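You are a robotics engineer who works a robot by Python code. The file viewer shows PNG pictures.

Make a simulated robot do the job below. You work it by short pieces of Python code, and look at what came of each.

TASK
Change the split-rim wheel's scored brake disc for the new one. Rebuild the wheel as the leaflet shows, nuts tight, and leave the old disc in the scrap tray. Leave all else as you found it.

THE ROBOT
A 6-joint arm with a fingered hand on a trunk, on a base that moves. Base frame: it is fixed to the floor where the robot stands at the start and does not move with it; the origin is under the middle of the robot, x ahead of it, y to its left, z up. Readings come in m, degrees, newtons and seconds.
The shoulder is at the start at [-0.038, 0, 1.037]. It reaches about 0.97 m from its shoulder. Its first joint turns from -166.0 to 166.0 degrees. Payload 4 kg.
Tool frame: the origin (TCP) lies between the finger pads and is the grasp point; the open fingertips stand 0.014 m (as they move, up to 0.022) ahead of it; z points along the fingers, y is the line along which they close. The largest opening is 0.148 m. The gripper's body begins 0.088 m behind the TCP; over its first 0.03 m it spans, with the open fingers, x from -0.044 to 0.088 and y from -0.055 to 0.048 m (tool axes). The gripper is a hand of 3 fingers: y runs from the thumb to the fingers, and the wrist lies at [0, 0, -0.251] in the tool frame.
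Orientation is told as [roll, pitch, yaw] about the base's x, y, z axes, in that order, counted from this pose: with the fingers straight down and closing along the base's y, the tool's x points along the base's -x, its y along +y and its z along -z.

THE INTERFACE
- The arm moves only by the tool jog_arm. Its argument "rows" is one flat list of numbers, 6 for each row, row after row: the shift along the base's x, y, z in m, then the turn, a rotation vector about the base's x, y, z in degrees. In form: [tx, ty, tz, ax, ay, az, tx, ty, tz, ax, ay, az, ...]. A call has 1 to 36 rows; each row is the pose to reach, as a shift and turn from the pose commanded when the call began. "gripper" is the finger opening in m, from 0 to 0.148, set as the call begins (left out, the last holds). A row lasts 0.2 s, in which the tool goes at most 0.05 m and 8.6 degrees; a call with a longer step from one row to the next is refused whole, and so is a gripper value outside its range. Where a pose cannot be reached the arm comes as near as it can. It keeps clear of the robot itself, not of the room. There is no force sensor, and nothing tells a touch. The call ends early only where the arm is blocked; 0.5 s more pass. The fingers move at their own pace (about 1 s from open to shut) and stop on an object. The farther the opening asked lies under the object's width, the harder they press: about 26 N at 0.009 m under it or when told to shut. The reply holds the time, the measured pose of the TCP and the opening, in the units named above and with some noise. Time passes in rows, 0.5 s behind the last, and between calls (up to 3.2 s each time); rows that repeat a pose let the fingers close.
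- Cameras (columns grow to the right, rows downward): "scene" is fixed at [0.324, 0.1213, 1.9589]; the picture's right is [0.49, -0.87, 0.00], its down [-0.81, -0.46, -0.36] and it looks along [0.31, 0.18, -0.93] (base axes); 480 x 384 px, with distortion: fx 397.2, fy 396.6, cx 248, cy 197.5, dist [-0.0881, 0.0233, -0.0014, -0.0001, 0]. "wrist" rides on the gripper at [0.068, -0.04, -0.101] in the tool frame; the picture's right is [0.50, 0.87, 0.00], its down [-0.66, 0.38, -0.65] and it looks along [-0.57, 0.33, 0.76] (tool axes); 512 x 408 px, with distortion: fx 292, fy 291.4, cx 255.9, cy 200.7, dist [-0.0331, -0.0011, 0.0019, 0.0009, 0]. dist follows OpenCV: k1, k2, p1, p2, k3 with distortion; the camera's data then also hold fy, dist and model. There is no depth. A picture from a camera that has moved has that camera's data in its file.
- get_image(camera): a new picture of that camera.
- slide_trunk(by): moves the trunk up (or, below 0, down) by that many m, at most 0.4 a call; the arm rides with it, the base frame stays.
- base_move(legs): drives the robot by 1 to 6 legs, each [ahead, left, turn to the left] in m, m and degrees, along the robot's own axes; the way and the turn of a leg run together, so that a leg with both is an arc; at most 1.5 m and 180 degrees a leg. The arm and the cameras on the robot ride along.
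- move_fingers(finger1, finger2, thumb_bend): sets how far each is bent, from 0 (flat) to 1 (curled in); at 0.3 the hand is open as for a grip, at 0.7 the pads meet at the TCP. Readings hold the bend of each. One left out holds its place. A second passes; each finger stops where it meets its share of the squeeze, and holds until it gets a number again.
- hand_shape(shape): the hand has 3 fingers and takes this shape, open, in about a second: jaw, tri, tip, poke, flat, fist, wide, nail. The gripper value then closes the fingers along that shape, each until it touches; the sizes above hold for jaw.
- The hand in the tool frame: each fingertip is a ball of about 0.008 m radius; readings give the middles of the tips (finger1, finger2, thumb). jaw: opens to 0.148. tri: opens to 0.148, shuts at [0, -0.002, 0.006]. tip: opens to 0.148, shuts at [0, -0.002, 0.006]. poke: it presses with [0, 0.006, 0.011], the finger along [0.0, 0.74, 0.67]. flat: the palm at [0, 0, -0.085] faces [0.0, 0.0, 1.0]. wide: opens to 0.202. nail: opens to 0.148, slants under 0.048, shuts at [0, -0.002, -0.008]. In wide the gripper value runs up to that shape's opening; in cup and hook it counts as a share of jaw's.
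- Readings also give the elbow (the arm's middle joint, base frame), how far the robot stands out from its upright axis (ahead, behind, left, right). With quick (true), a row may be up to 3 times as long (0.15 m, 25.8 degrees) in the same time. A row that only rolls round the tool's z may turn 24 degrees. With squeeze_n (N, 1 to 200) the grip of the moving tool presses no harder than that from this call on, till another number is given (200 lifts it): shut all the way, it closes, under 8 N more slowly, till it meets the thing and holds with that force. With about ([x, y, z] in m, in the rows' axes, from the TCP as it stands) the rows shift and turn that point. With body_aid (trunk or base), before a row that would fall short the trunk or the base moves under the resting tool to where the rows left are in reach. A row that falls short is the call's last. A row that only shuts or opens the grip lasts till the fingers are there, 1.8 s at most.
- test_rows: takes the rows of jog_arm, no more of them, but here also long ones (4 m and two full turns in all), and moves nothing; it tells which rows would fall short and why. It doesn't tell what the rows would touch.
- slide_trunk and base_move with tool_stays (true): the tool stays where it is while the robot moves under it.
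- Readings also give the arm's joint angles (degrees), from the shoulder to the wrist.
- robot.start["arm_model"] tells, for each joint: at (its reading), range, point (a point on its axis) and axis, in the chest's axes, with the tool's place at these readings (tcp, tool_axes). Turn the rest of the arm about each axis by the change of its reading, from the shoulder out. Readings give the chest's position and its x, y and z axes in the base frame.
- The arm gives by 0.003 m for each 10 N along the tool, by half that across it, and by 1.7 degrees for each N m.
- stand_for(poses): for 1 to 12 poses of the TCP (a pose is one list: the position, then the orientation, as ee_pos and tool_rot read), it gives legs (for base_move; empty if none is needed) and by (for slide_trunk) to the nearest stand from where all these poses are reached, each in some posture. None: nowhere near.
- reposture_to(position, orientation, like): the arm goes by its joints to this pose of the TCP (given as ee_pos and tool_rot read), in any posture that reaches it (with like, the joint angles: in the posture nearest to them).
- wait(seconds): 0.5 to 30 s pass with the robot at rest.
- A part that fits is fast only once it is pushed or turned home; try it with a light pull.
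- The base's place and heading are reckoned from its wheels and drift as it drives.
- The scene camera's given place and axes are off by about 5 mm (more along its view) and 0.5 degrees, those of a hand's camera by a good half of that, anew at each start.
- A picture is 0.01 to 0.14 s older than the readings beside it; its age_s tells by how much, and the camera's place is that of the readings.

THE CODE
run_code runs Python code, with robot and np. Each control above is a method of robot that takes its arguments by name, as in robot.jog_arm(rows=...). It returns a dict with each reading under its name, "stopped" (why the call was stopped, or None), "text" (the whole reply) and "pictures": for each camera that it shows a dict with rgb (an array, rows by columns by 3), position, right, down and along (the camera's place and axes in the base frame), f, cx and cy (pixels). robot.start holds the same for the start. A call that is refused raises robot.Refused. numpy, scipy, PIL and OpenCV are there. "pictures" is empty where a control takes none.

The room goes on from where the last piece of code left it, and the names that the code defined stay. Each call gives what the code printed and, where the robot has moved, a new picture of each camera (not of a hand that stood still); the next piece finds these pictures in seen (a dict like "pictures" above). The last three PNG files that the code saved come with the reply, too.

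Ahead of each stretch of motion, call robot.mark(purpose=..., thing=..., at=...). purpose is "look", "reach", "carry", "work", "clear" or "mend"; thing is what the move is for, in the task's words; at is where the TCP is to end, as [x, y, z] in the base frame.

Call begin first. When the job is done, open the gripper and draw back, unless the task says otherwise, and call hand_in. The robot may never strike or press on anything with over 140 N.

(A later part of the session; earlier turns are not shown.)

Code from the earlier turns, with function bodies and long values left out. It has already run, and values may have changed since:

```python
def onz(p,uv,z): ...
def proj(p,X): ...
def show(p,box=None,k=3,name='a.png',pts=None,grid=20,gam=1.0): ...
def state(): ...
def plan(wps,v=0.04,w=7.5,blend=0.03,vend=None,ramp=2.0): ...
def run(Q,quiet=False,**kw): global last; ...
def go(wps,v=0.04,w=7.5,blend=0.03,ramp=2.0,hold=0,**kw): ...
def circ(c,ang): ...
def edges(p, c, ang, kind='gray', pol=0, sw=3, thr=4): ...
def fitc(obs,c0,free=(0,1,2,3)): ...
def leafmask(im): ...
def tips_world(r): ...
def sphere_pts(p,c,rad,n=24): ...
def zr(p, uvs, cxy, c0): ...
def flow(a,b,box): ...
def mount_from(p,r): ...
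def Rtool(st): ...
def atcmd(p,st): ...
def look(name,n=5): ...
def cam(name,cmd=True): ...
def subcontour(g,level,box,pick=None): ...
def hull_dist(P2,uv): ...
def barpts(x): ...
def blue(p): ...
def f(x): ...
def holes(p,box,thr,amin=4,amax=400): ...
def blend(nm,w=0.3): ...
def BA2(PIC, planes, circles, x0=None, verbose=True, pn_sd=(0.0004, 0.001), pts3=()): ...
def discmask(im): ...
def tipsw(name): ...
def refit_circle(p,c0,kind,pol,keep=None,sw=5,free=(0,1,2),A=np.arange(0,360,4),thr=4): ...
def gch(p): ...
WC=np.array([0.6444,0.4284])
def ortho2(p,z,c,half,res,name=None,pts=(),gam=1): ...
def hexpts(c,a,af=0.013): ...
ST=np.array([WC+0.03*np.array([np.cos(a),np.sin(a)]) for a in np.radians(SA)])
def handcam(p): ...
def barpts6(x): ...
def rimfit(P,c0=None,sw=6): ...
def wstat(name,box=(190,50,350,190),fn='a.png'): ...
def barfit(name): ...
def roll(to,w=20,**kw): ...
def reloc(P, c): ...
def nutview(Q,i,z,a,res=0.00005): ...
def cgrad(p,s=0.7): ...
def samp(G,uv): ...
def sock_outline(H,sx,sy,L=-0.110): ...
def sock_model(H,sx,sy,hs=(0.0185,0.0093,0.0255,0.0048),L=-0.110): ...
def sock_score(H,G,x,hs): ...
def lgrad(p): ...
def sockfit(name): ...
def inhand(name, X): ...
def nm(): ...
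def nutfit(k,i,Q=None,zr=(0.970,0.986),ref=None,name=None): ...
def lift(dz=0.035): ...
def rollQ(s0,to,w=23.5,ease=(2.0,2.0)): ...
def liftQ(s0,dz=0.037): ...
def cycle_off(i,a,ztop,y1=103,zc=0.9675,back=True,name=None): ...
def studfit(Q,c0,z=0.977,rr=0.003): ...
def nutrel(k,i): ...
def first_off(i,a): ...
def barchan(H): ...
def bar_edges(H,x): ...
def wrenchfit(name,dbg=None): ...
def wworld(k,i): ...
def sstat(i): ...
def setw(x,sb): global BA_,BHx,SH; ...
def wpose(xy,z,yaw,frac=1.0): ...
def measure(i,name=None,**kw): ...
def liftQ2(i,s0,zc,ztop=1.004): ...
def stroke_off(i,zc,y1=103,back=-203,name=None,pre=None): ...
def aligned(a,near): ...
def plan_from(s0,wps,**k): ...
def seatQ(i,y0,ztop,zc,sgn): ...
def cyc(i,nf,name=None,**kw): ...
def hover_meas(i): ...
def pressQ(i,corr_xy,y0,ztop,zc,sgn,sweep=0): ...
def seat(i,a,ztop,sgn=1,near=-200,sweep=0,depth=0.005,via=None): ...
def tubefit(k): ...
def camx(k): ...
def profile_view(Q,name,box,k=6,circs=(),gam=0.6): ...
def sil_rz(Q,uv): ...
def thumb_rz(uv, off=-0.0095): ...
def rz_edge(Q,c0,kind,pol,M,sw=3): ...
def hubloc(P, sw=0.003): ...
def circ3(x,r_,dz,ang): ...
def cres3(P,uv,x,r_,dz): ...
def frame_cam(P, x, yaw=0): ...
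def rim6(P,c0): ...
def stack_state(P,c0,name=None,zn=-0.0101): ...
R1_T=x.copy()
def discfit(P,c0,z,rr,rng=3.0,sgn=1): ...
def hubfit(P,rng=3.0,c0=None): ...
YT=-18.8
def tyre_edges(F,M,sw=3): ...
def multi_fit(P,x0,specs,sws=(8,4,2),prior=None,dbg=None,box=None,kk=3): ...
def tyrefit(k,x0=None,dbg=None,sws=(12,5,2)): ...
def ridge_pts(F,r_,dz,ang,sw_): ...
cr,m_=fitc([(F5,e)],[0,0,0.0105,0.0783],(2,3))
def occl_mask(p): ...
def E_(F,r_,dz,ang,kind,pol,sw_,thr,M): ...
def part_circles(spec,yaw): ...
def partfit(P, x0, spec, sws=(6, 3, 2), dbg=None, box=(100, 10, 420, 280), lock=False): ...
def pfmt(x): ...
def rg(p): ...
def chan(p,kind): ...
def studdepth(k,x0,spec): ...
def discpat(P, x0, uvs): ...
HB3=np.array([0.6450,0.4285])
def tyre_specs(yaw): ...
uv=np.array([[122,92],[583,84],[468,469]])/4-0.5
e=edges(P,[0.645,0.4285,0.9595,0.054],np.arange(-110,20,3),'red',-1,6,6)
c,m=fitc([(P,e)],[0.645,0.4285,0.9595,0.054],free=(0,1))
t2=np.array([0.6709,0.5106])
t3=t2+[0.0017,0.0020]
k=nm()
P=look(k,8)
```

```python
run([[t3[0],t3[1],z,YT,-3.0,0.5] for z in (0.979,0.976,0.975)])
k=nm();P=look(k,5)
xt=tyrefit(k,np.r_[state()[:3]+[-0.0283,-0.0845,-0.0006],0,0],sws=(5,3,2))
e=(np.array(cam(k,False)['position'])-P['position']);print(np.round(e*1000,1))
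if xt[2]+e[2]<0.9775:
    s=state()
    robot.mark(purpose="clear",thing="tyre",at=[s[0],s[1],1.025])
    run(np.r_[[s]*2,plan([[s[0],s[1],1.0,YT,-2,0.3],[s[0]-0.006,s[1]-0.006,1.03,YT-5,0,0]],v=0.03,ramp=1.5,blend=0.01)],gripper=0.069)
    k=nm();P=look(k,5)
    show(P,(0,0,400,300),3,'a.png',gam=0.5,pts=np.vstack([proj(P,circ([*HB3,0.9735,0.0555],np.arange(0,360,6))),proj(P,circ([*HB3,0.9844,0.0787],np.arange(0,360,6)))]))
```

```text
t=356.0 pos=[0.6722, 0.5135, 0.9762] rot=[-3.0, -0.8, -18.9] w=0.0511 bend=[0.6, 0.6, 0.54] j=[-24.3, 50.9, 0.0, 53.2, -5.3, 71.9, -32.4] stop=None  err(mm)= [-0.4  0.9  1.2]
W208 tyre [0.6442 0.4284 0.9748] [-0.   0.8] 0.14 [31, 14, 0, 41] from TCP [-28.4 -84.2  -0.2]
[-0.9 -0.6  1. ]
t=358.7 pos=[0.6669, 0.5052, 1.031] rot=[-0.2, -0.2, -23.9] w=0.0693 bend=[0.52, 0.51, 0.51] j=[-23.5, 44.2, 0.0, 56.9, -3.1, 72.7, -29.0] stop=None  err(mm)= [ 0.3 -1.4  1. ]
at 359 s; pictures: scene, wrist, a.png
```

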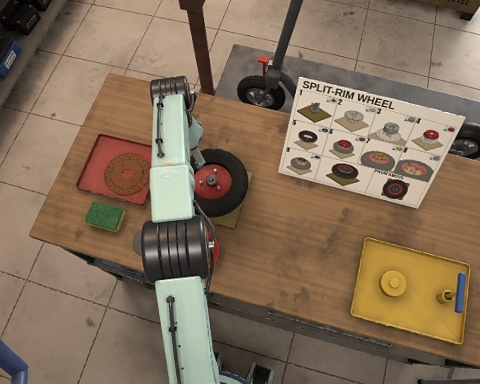

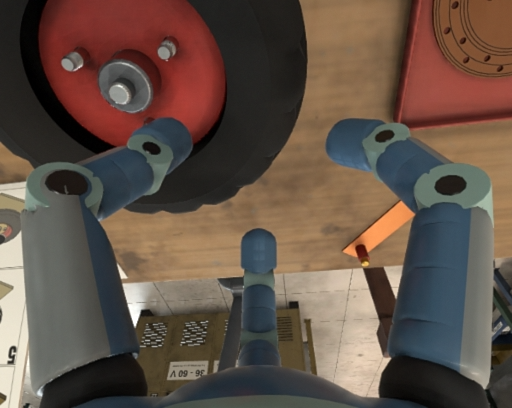

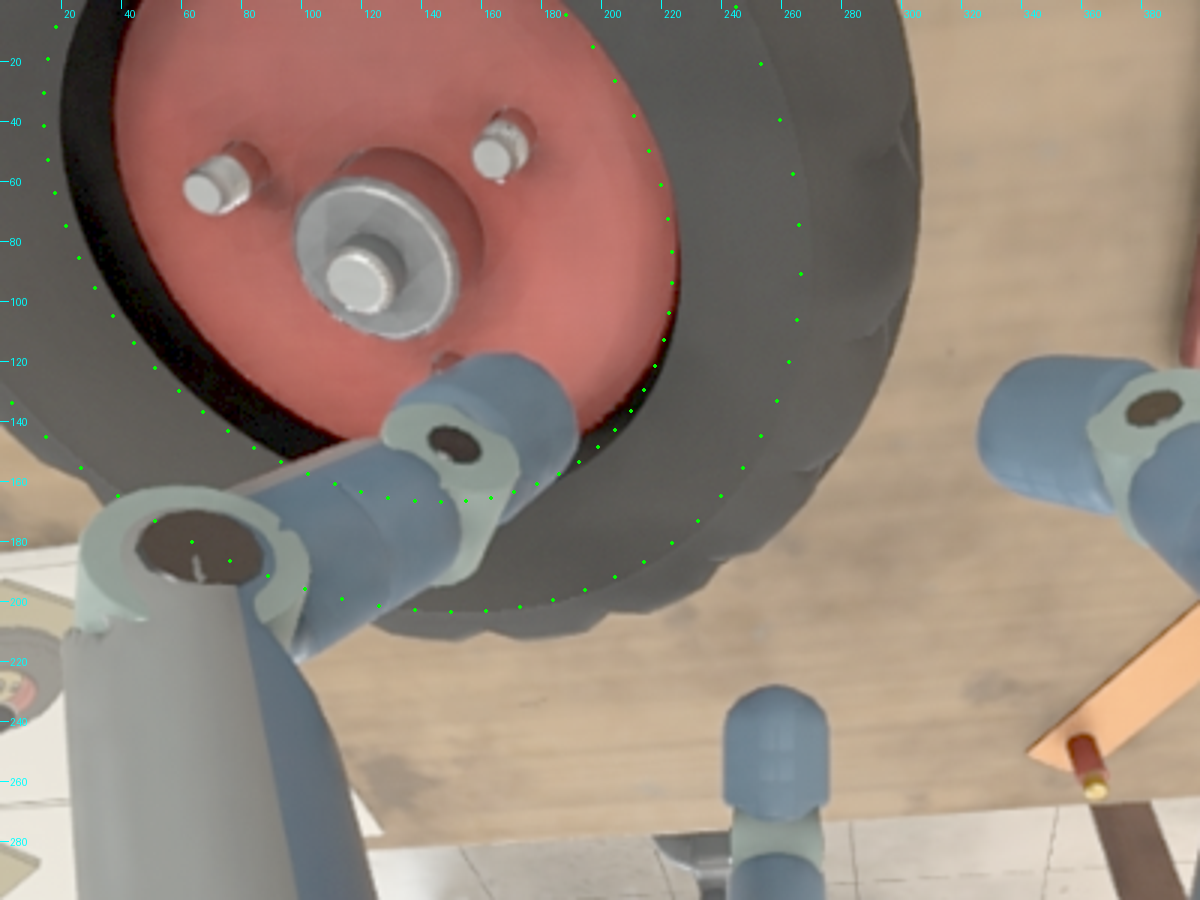

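```python
spec=[(0.0555,0,np.arange(60,150,1.5),'r',-1,8),(0.0555,0,np.arange(-110,-15,1.),'g',1,1.2),(cr[3],cr[2],np.r_[np.arange(70,135,1.5),np.arange(0,35,1.5),np.arange(-60,-25,1.5)],'gray',0,0.5)]
xt,m_,n_=multi_fit(P,np.r_[0.644,0.430,0.9735,0,0],spec,(6,3,2),dbg='a.png',box=(0,0,300,260),kk=4)
print(np.round(xt[:3],4),np.round(np.degrees(xt[3:]),1),m_,n_)
uv=np.array([[201,192],[492,157]])/3-0.5
for z in (0.975,0.977):
    X=onz(P,uv,z)[:,:2];print(z,np.round(X-ST[[2,1]]+WC,4),np.linalg.norm(X[0]-X[1])/3**.5,np.round(onz(P,np.array([358,282])/3-.5,z+0.0092),4))
e=edges(P,[0.644,0.43,0.9595,0.054],np.r_[np.arange(-120,0,3),np.arange(60,80,3)],'red',-1,6,6);c,m=fitc([(P,e)],[0.645,0.4285,0.9595,0.054],free=(0,1,2));print(np.round(c,4),m,len(e))
```

```text
[0.6459 0.4305 0.9728] [-0.1  0.3] 0.10822436849290361 [28, 81, 65]
0.975 [[0.6459 0.4294]
 [0.6455 0.4302]] 0.030501783153310848 [[0.6462 0.4299 0.9842]]
0.977 [[0.6452 0.4305]
 [0.645  0.4307]] 0.03012103236929684 [[0.6454 0.4307 0.9862]]
[0.646  0.4302 0.9585 0.054 ] 0.11418897494710574 43
at 359 s; pictures: a.png
```

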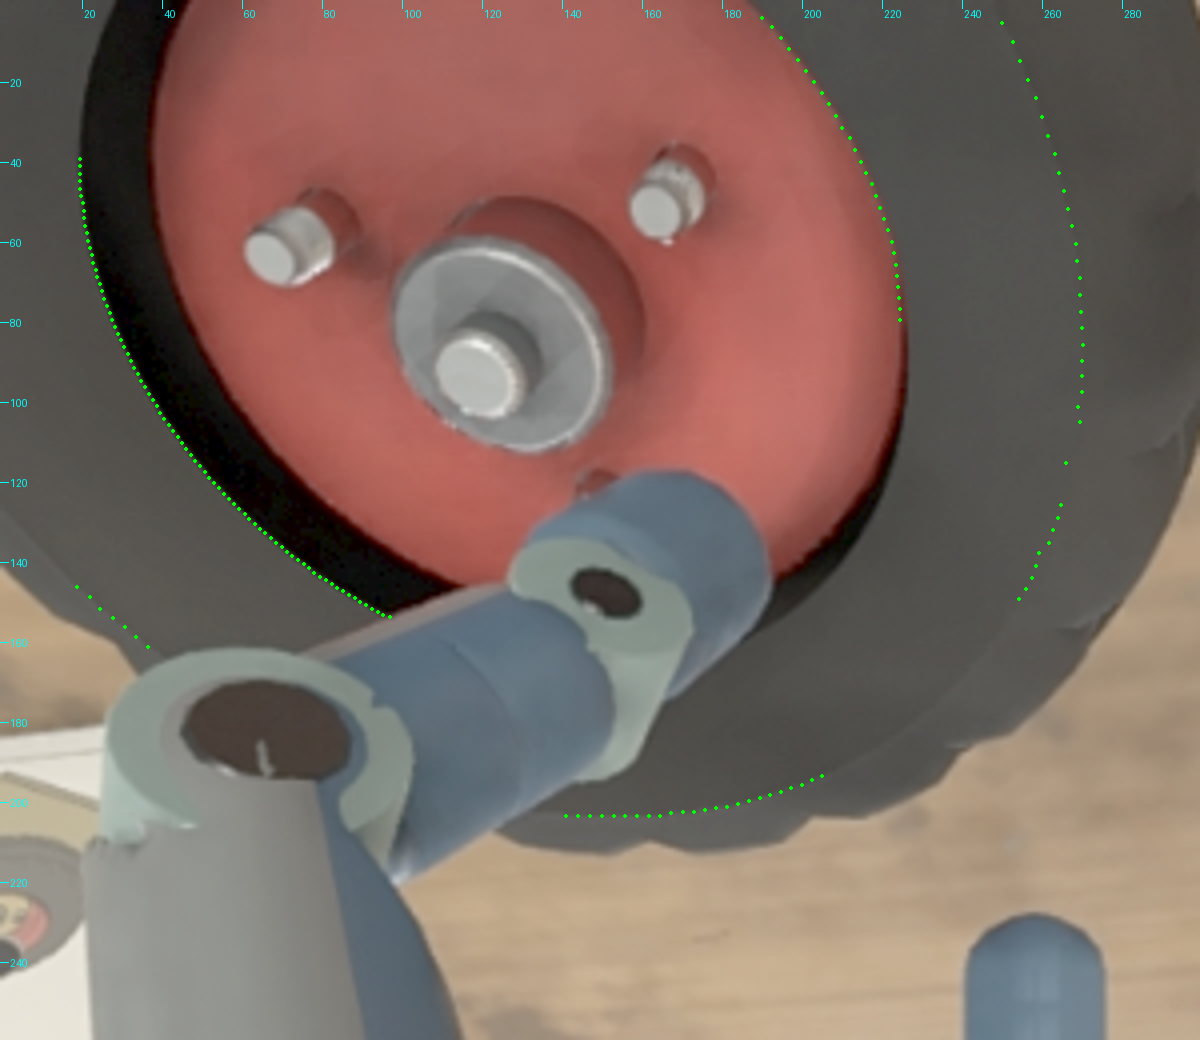

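```python
print(R1_T)
robot.mark(purpose="reach",thing="outer rim half",at=[R1_T[0],R1_T[1],0.906])
go([[0.53,0.42,1.03,-66,0,0],[R1_T[0],R1_T[1],1.015,-78.8,0,0],[R1_T[0],R1_T[1],0.935,-78.8,0,0]],v=0.04,blend=0.03,ramp=2.5,gripper=0.142)
k=nm();P=look(k,8)
out=stack_state(P,[R1_T[0],R1_T[1],0.9028,0.0623],'a.png');print(out)
```

```text
[ 0.4681  0.38    0.9028 -0.0008 -0.0028]
t=361.3 pos=[0.47, 0.38, 0.9341] rot=[0.0, -0.1, -78.8] w=0.1408 bend=[0.32, 0.32, 0.32] j=[-24.9, 20.5, 0.0, 120.7, -5.5, 32.8, 31.0] stop=None  err(mm)= [ 1.9 -0.  -0.9]
rim [0.4667 0.38   0.903 ] [-0.1 -0. ] 0.1 ring in rim (mm) [  1.7   0.8 -16. ] 0.07
 nut: off nominal ring hole [1.3 0.4] corner 9.4 score 39.2
 nut: off nominal ring hole [0.9 0.3] corner 8.2 score 28.4
 nut: off nominal ring hole [0.6 0.3] corner 11.4 score 31.2
(array([ 0.4667,  0.38  ,  0.903 , -0.0017, -0.0007]), {'position': array([-0.0562,  0.0628,  0.1374]), 'right': array([ 0.751 ,  0.6603, -0.0008]), 'down': array([ 0.4988, -0.5665,  0.656 ]), 'along': array([ 0.4327, -0.4931, -0.7548]), 'f': 292.0, 'cx': 255.9, 'cy': 200.7, 'fy': 291.4, 'dist': array([-0.0331, -0.0011,  0.0019,  0.0009,  0.    ]), 'model': 'radial', 'age_s': 0.118, 'rgb': array([[[ 98,  92,  80],
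        [ 99,  91,  80],
        [100,  92,  81],
        ...,
        [141, 112,  81],
        [141, 113,  82],
        [141, 112,  81]],

       [[ 98,  92,  80],
        [ 98,  91,  80],
        [ 99,  92,  80],
        ...,
        [141, 113,  81],
        [141, 113,  81],
        [141, 112,  81]],

       [[ 98,  91,  80],
        [ 98,  92,  81],
        [ 98,  91,  80],
        ...,
        [141, 112,  81],
        [141, 112,  81],
        [141, 113,  80]],

       ...,

       [[ 59,  64,  65],
        [ 82,  86,  87],
        [198, 201, 201],
        ...,
        [ 48,  43,  35],
        [ 44,  38,  31],
        [ 42,  36,  29]],

       [[ 54,  59,  60],
        [133, 137, 138],
        [246, 247, 248],
        ...,
        [ 39,  33,  23],
        [ 34,  27,  18],
        [ 31,  25,  15]],

       [[ 74,  79,  80],
        [193, 197, 197],
        [253, 254, 254],
        ...,
        [ 34,  27,  16],
        [ 30,  23,  12],
        [ 31,  24,  13]]], shape=(408, 512, 3), dtype=uint8), 'st': array([  0.4681,   0.38  ,   0.935 , -78.8   ,   0.    ,   0.    ]), 'r': {'stopped': None, 'text': "time_s: 361.3\nee_pos: [0.47, 0.38, 0.9341]\ntool_rot: [0.0, -0.1, -78.8]\ngripper_width: 0.1408\nshape: jaw\nbend: [0.32, 0.32, 0.32]\nfingertips: [[0.0681, 0.0384, 0.0061], [-0.0683, 0.0389, 0.0061], [0.0001, -0.0795, 0.0058]]\njoint angles: [-24.9, 20.5, 0.0, 120.7, -5.5, 32.8, 31.0]\nelbow: [0.3022, 0.2364, 1.4548]\njoints allow a turn about the tool's z of: [140.0, -200.0]\ntrunk travel left (down, up): [-0.287, 0.03]\nrobot x, y, heading: [0.1558, 0.1325, 12.8]\nstands out: [0.422, 0.268, 0.391, 0.26]\nchest position: [0.1052, 0.1183, 1.1427]\nchest axes: [[0.9682, 0.2207, -0.1181], [-0.2222, 0.975, 0.0], [0.1152, 0.0263, 0.993]]", 'time_s': 361.3, 'ee_pos': [0.47, 0.38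, 0.9341], 'tool_rot': [0.0, -0.1, -78.8], 'gripper_width': 0.1408, 'shape': 'jaw', 'bend': [0.32, 0.32, 0.32], 'fingertips': [[0.0681, 0.0384, 0.0061], [-0.0683, 0.0389, 0.0061], [0.0001, -0.0795, 0.0058]], 'joint angles': [-24.9, 20.5, 0.0, 120.7, -5.5, 32.8, 31.0], 'elbow': [0.3022, 0.2364, 1.4548], "joints allow a turn about the tool's z of": [140.0, -200.0], 'trunk travel left (down, up)': [-0.287, 0.03], 'robot x, y, heading': [0.1558, 0.1325, 12.8], 'stands out': [0.422, 0.268, 0.391, 0.26], 'chest position': [0.1052, 0.1183, 1.1427], 'chest axes': [[0.9682, 0.2207, -0.1181], [-0.2222, 0.975, 0.0], [0.1152, 0.0263, 0.993]]}}, array([ 0.0017,  0.0008, -0.016 ,  0.0402]), array([[ 0.0325,  0.007 ,  9.3911],
       [-0.0172,  0.0237,  8.2497],
       [-0.0074, -0.0274, 11.3614]]))
at 361 s; pictures: scene, wrist, a.png
```

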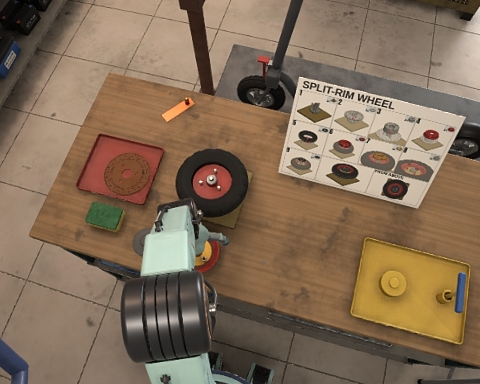

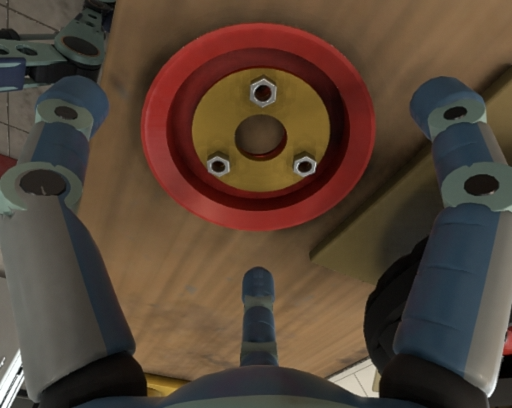

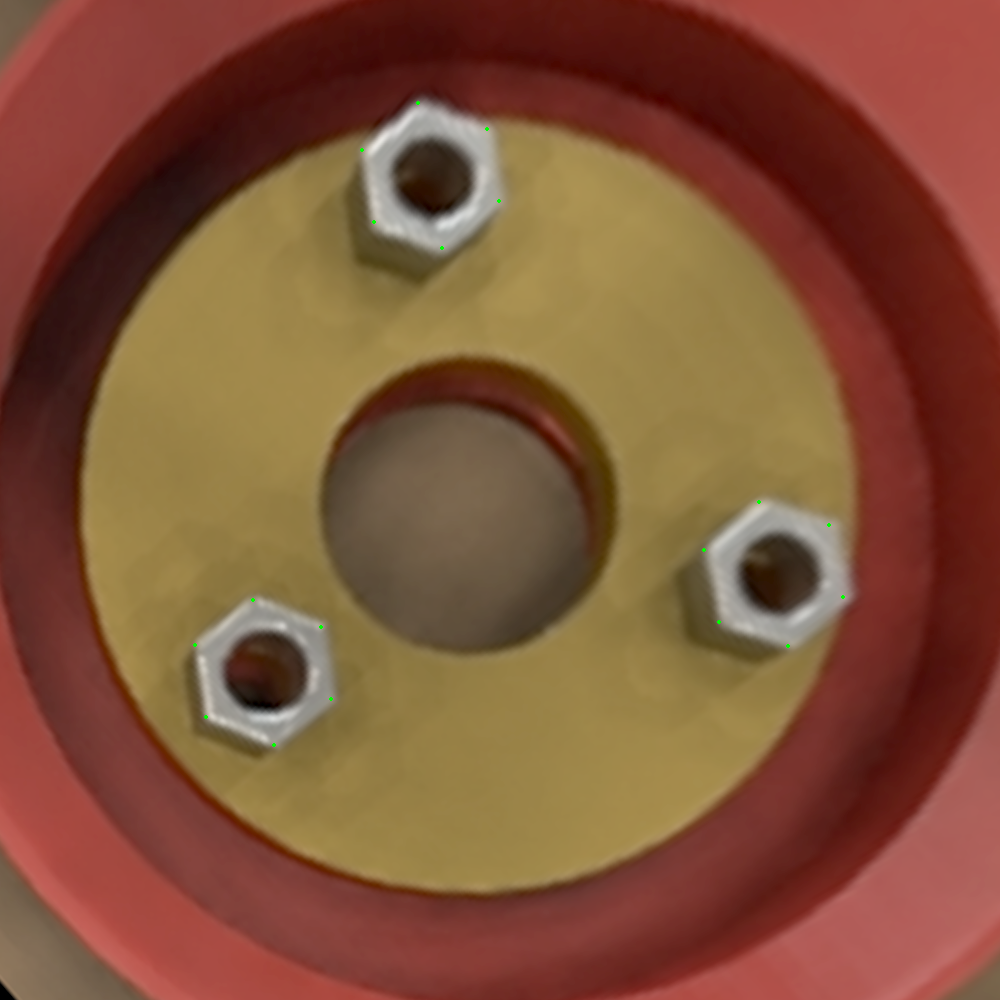

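```python
x=out[0]
go([[x[0]+0.0003,x[1],0.9063,-78.8,0,0]],v=0.014,quiet=True)
s=state();run([s]*4,gripper=0.110,squeeze_n=20)
k=nm();P=look(k,8)
out=stack_state(P,[x[0],x[1],0.9028,0.0623],'a.png');print(np.round(out[0][:3]-s[:3],4));print(np.round(tipsw(k),4))
```

```text
t=364.1 pos=[0.4665, 0.3804, 0.9056] rot=[-0.3, -0.1, -78.8] w=0.1186 bend=[0.39, 0.39, 0.37] j=[-24.9, 24.2, 0.0, 121.2, -6.1, 28.8, 31.7] stop=None  err(mm)= [-0.5  0.4 -0.7]
rim [0.4659 0.3795 0.9042] [ 0.  -0.5] 0.08 ring in rim (mm) [  1.7   0.7 -16. ] 0.11
 nut: off nominal ring hole [1.4 0.4] corner 8.9 score 38.8
 nut: off nominal ring hole [1.  0.4] corner 8.1 score 27.4
 nut: off nominal ring hole [ 0.9 -0.1] corner 11.8 score 32.5
[-0.0011 -0.0005 -0.0021]
[[0.4868 0.4427 0.8999]
 [0.5095 0.3307 0.9002]
 [0.4006 0.3677 0.8993]]
at 364 s; pictures: scene, wrist, a.png
```

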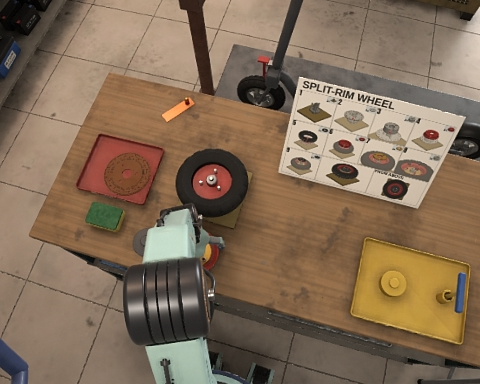

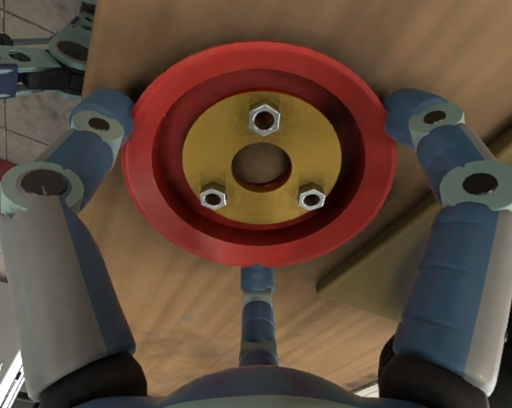

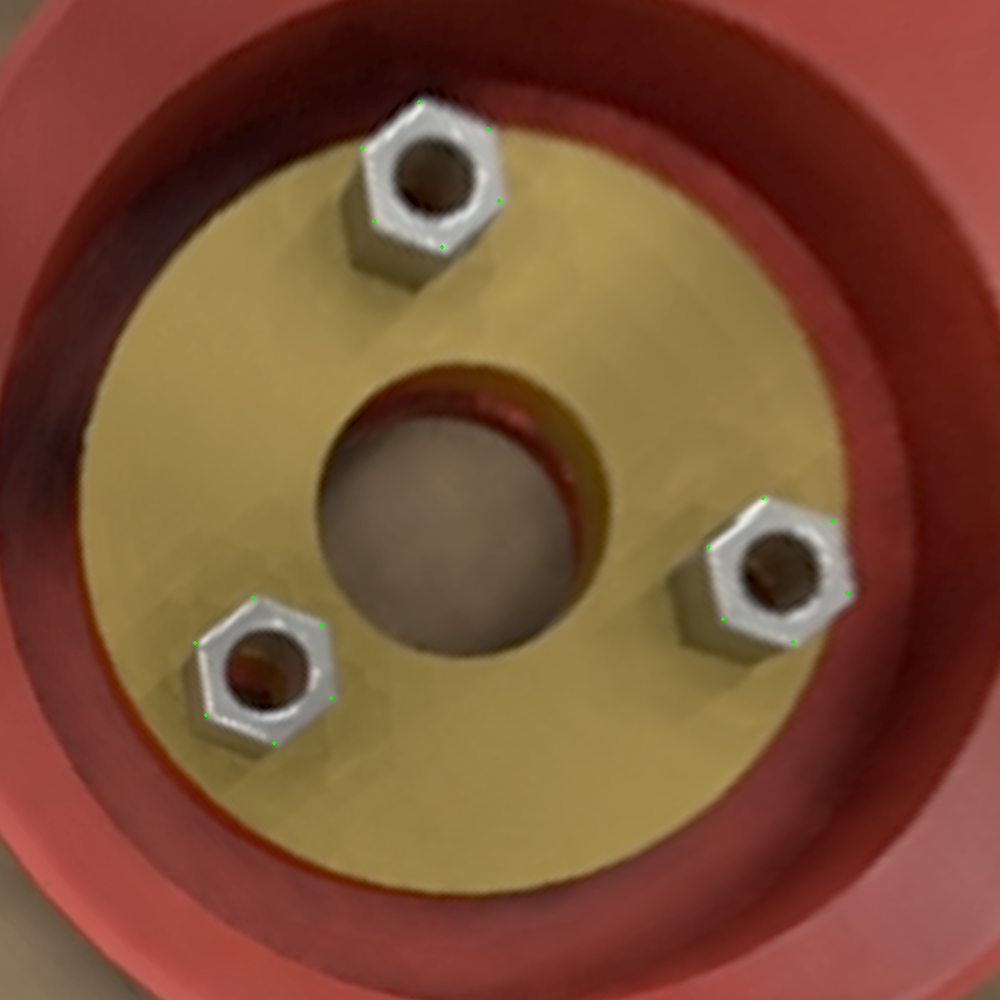

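```python
offO=out[0][:3]-s[:3];tgt=np.array([0.6450,0.4285])-offO[:2]
robot.mark(purpose="carry",thing="outer rim half",at=[tgt[0],tgt[1],0.994])
go([[s[0],s[1],1.035,-78.8,0,0],[tgt[0],tgt[1],1.035,-78.8,0,0],[tgt[0],tgt[1],1.008,-78.8,0,0]],v=0.022,blend=0.025,ramp=4,hold=1)
k=nm();P=look(k,10);s=state()
out=stack_state(P,[*(s[:3]+offO),0.0623],'a.png');print(np.round(out[0][:3]-s[:3],4),np.round((np.array(cam(k,False)['position'])-P['position'])*1000,1))
show(P,(190,90,340,230),8,'b.png',gam=0.7)
```

```text
t=368.1 pos=[0.646, 0.4316, 1.0075] rot=[0.0, 0.0, -78.8] w=0.1186 bend=[0.39, 0.39, 0.37] j=[-18.5, 34.9, 0.0, 77.9, -2.6, 60.8, 21.3] stop=None  err(mm)= [-0.1  2.6 -0.5]
rim [0.6443 0.4287 1.0059] [ 0.3 -0.9] 0.12 ring in rim (mm) [  1.8   0.6 -16. ] 0.06
 nut: off nominal ring hole [1.1 0.4] corner 11.0 score 40.4
 nut: off nominal ring hole [0.9 0.5] corner 9.0 score 29.6
 nut: off nominal ring hole [0.6 0.1] corner 10.1 score 32.6
[-0.0018 -0.0003 -0.0021] [-0.   0.2 -0. ]
at 368 s; pictures: scene, wrist, a.png, b.png
```

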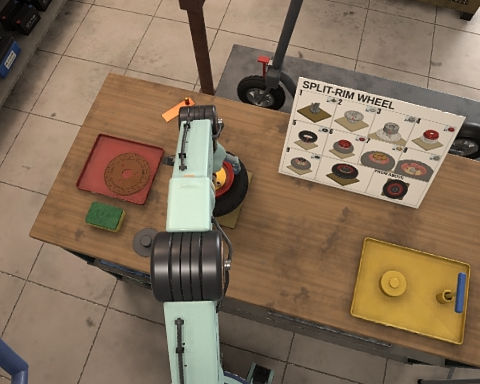

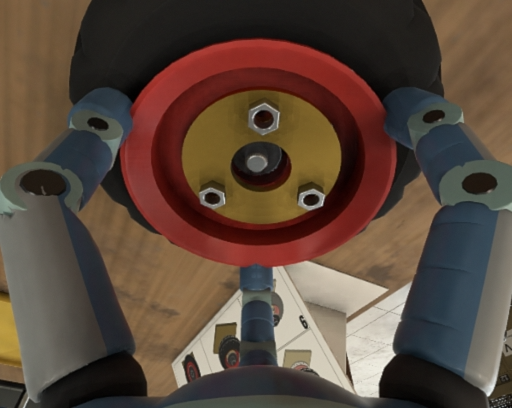

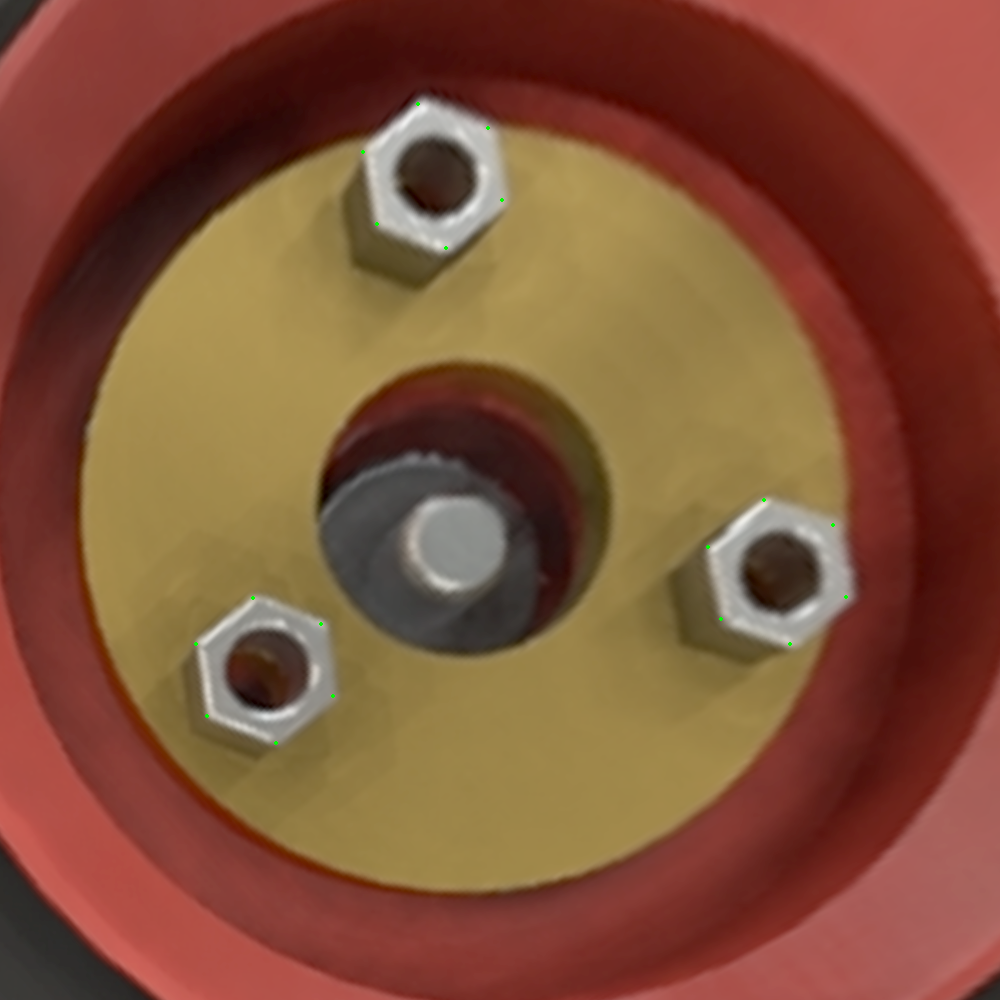

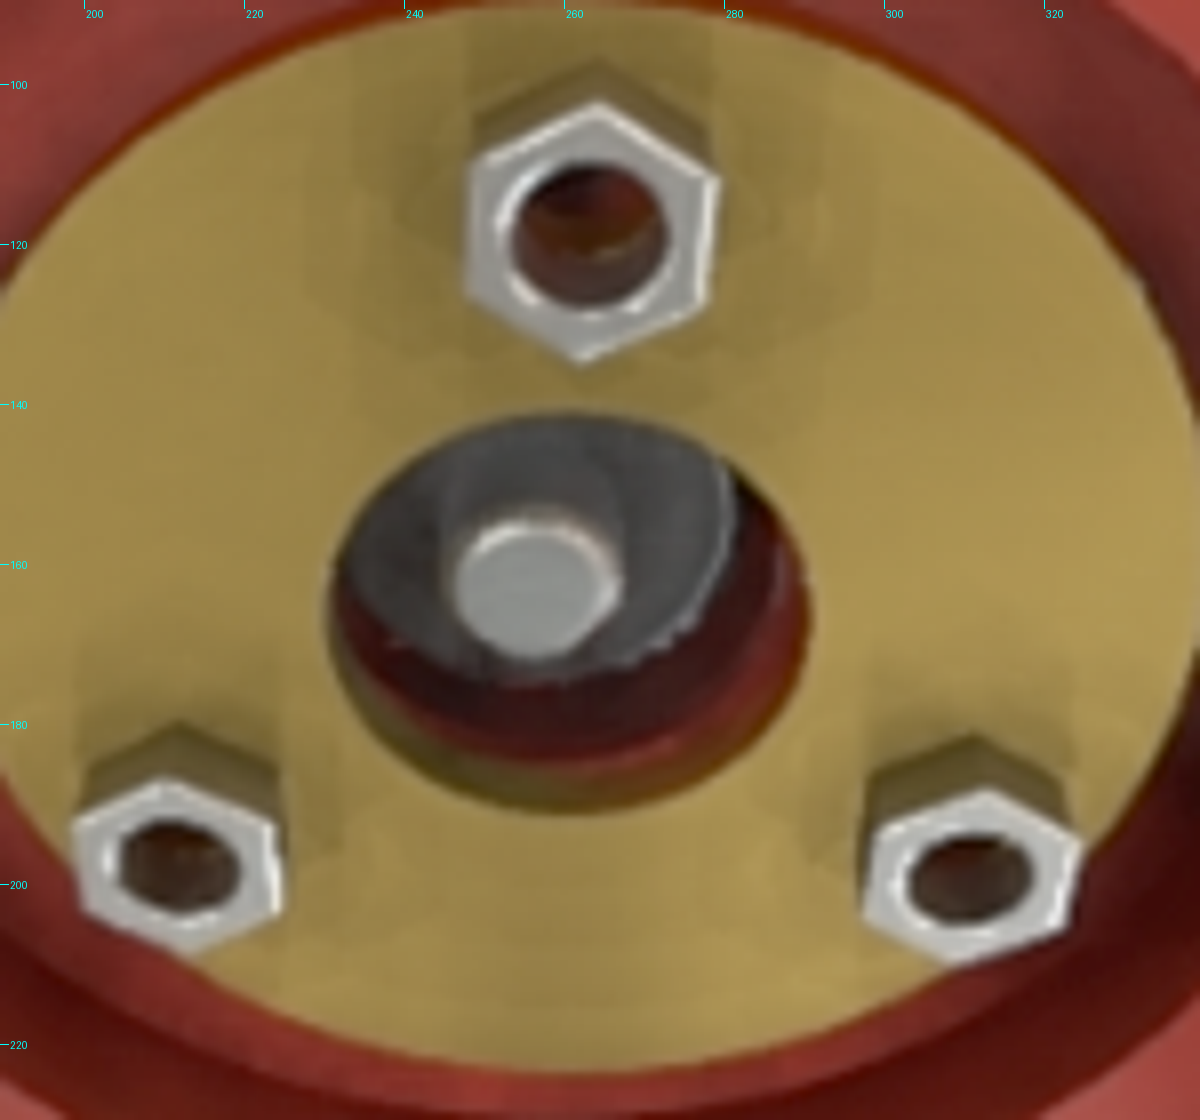

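```python
x=out[0];F=out[1]
pg=onz(P,[255.9,163.3],0.9862)[0];print(np.round(pg,4))
n_=np.array([x[4],-x[3],1]);print('rim bottom centre',np.round(x[:3]-0.024*n_,4),'ring top centre',np.round(x[:3]-0.016*n_+[*out[2][:2],0],4))
pts=np.vstack([proj(F,circ([*out[2][:2],z,0.0155],np.arange(-130,40,10))) for z in(-0.016,-0.020)]+[proj(F,circ([0,0,z,0.0155],np.arange(-125,40,10))) for z in(-0.020,-0.024)])
show(P,(220,130,300,200),16,'b.png',gam=0.6,pts=pts)
print(np.round(out[3],4))
```

```text
[0.6443 0.4281 0.9862]
rim bottom centre [0.6447 0.4288 0.9819] ring top centre [0.6464 0.4294 0.9899]
[[ 0.0324  0.0068 10.9943]
 [-0.017   0.0236  9.0084]
 [-0.0072 -0.0277 10.0533]]
at 368 s; pictures: b.png
```

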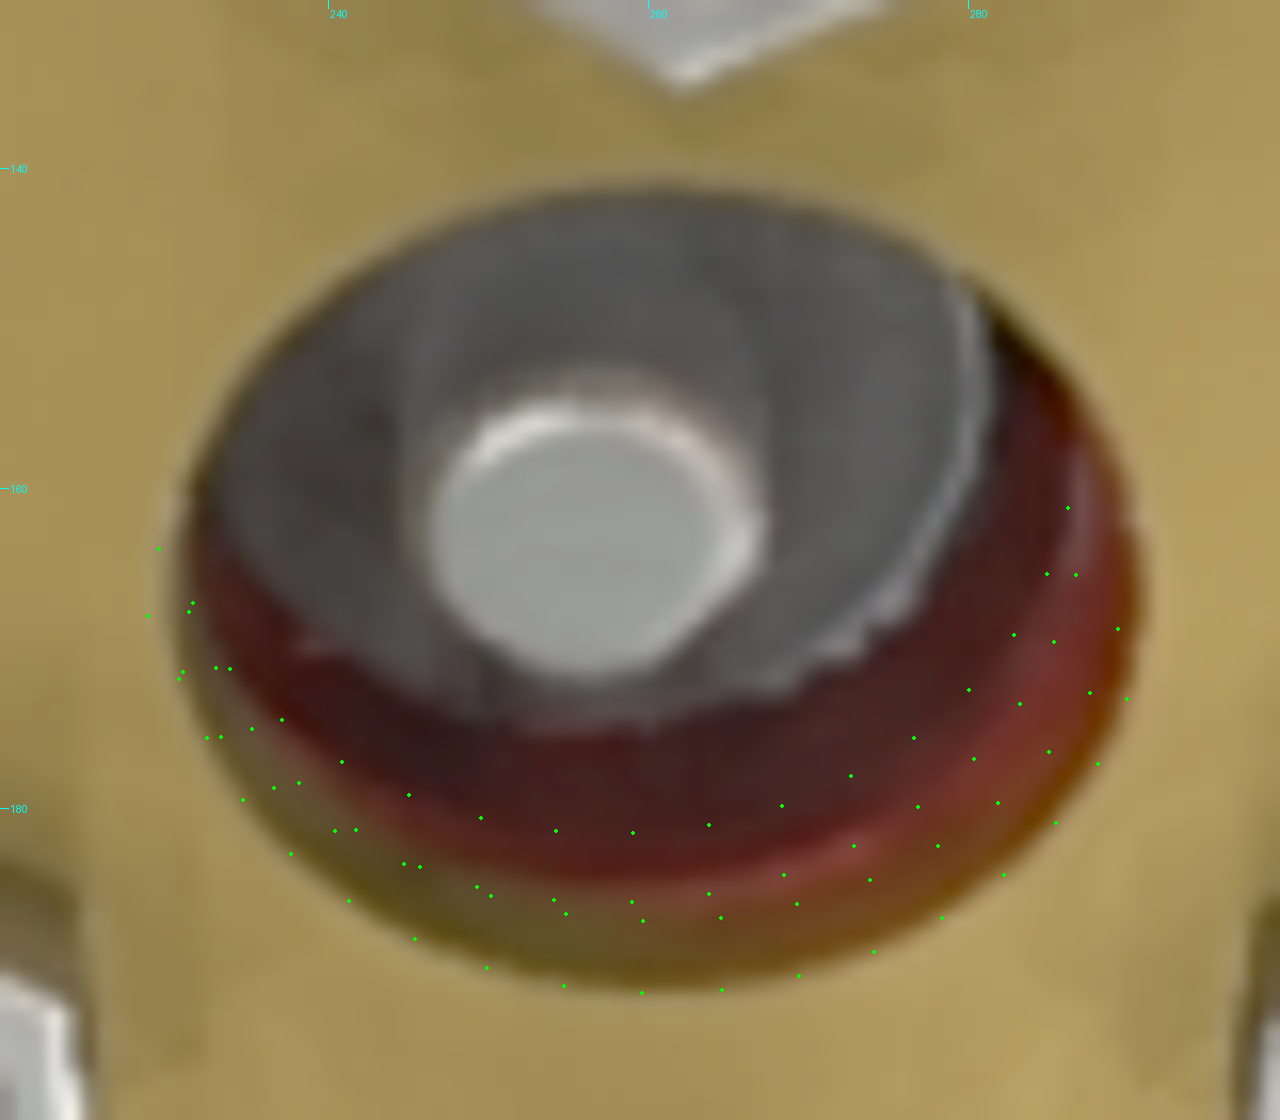

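```python
s=state();d=np.array([0.0098,0.0027])
robot.mark(purpose="work",thing="ring",at=[s[0],s[1],1.0055])
zq=1.0053;tl=(-0.2,0.7)
Q=[[*(s[:2]+f*d),z,-78.8,*tl] for f,z in((0.25,1.0065),(0.55,zq),(0.75,zq),(0.9,zq),(1.0,zq))]
run(Q)
k=nm();P=look(k,8);s2=state()
out=stack_state(P,[*(s2[:3]+offO),0.0623]);print(np.round(out[0][:3]-s2[:3],4),np.round((np.array(cam(k,False)['position'])-P['position'])*1000,1))
show(P,(190,90,340,230),8,'b.png',gam=0.7)
```

```text
t=369.5 pos=[0.657, 0.432, 1.0053] rot=[-0.4, -0.4, -78.8] w=0.1185 bend=[0.39, 0.39, 0.37] j=[-18.2, 36.9, 0.0, 74.7, -2.5, 62.6, 20.9] stop=None  err(mm)= [1.1 0.3 0. ]
rim [0.6537 0.4312 1.0033] [ 0.1 -0.1] 0.1 ring in rim (mm) [  1.    0.2 -16.1] 0.11
 nut: off nominal ring hole [1.2 0.4] corner 8.5 score 39.8
 nut: off nominal ring hole [0.9 0.5] corner 8.7 score 29.0
 nut: off nominal ring hole [0.6 0.1] corner 12.1 score 33.8
[-0.0022 -0.0005 -0.002 ] [ 0.8 -0.6 -0.2]
at 370 s; pictures: scene, wrist, b.png
```

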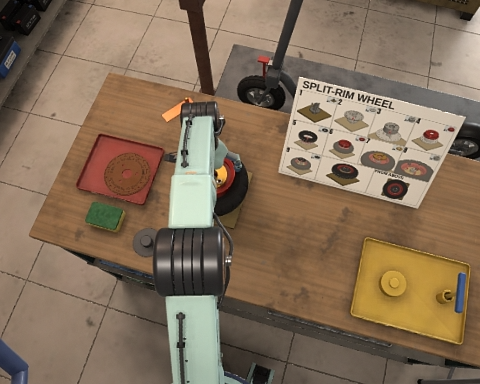

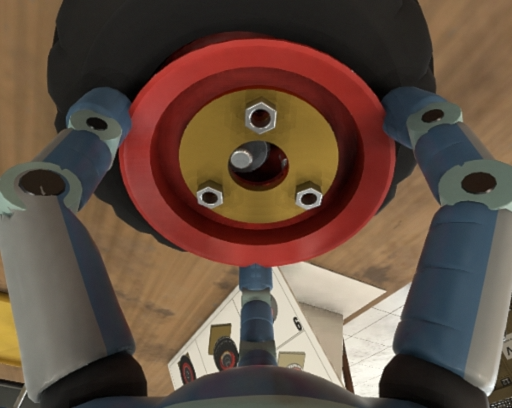

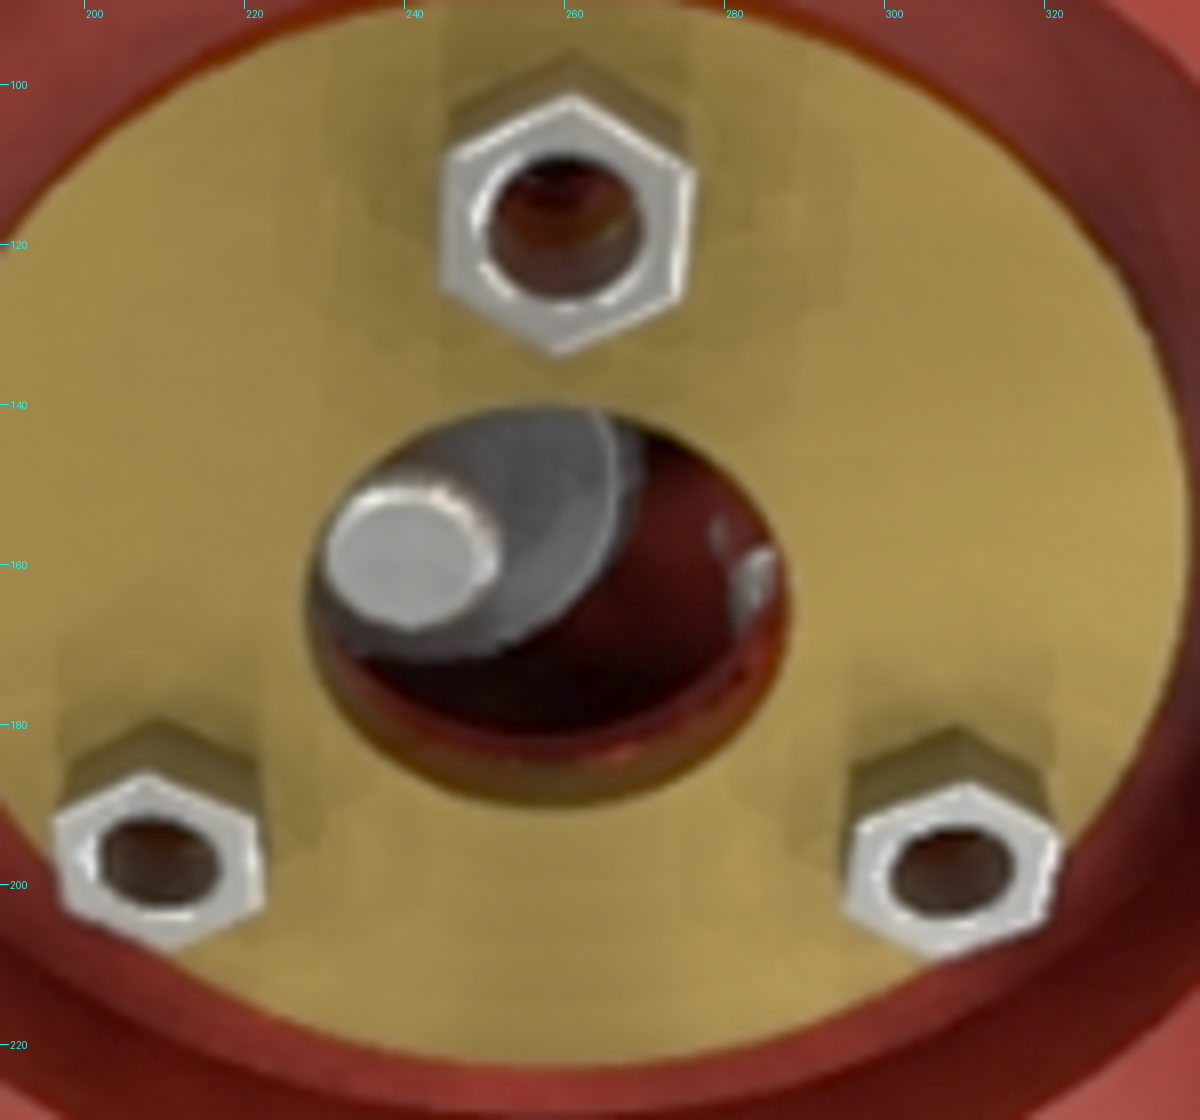

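```python
x=out[0];F=out[1]
pg=onz(P,[240.2,159.3],0.9864)[0];print(np.round(pg,4),'peg-rim',np.round((pg[:2]-x[:2])*1000,1),'peg-ring',np.round((pg[:2]-x[:2]-out[2][:2])*1000,1))
pts=np.vstack([proj(F,circ([*out[2][:2],z,0.0155],np.arange(-170,60,10))) for z in(-0.0161,)]+[proj(F,circ([0,0,z,0.0155],np.arange(-125,40,10))) for z in(-0.021,-0.024)]+[proj(P,circ([*pg,0.0057],np.arange(0,360,20)))])
show(P,(220,130,300,200),16,'b.png',gam=0.6,pts=pts)
```

```text
[0.6451 0.4287 0.9864] peg-rim [-8.5 -2.5] peg-ring [-9.5 -2.7]
at 370 s; pictures: b.png
```

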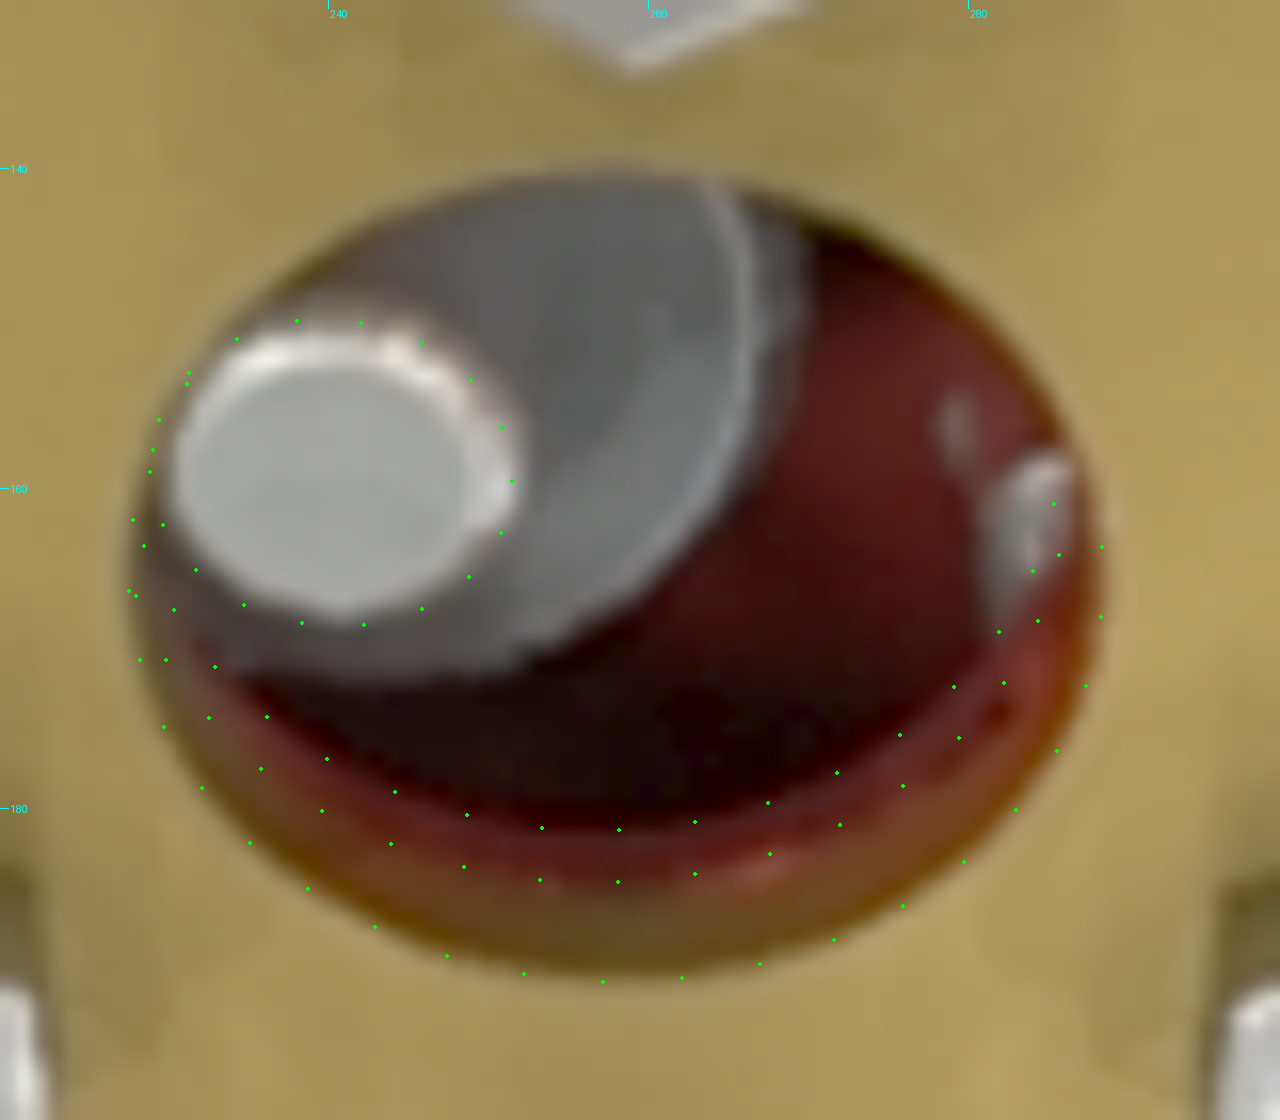

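```python
s=state();b=np.array([0.6450,0.4283])-(x[:2]-s[:2])
Q=[[s[0]+0.001,s[1]+0.0003,zq,-78.8,*tl],[s[0]+0.002,s[1]+0.0006,zq,-78.8,*tl],[s[0]+0.002,s[1]+0.0006,zq,-78.8,*tl]]
Q+=[[*(np.array(Q[-1][:2])*(1-f)+b*f),zq,-78.8,*tl] for f in (0.3,0.7,1.0)]
robot.mark(purpose="carry",thing="outer rim half",at=[b[0],b[1],0.994])
run(Q)
k=nm();P=look(k,12);s2=state()
out=stack_state(P,[*(s2[:3]+offO),0.0623]);x=out[0];print(np.round(out[0][:3]-s2[:3],4),np.round((np.array(cam(k,False)['position'])-P['position'])*1000,1))
show(P,(190,90,340,230),8,'b.png',gam=0.7)
print('peg',np.round(discfit(P,np.array([0.6445,0.428]),0.9862,0.005,3.0),4))
```

```text
t=371.0 pos=[0.6479, 0.4293, 1.0053] rot=[-0.3, -0.4, -78.8] w=0.1180 bend=[0.39, 0.39, 0.37] j=[-18.4, 35.4, 0.0, 77.4, -2.6, 61.2, 21.1] stop=None  err(mm)= [0.7 0.5 0. ]
rim [0.6445 0.4282 1.0033] [ 0.1 -0.1] 0.14 ring in rim (mm) [  0.1  -0.2 -16.1] 0.07
 nut: off nominal ring hole [1.2 0.6] corner 8.3 score 39.3
 nut: off nominal ring hole [0.8 0.3] corner 8.7 score 28.8
 nut: off nominal ring hole [0.8 0.3] corner 15.3 score 33.0
[-0.0028 -0.0006 -0.002 ] [-1.1  0.5 -0.7]
peg [0.644  0.4284]
at 371 s; pictures: scene, wrist, b.png
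```

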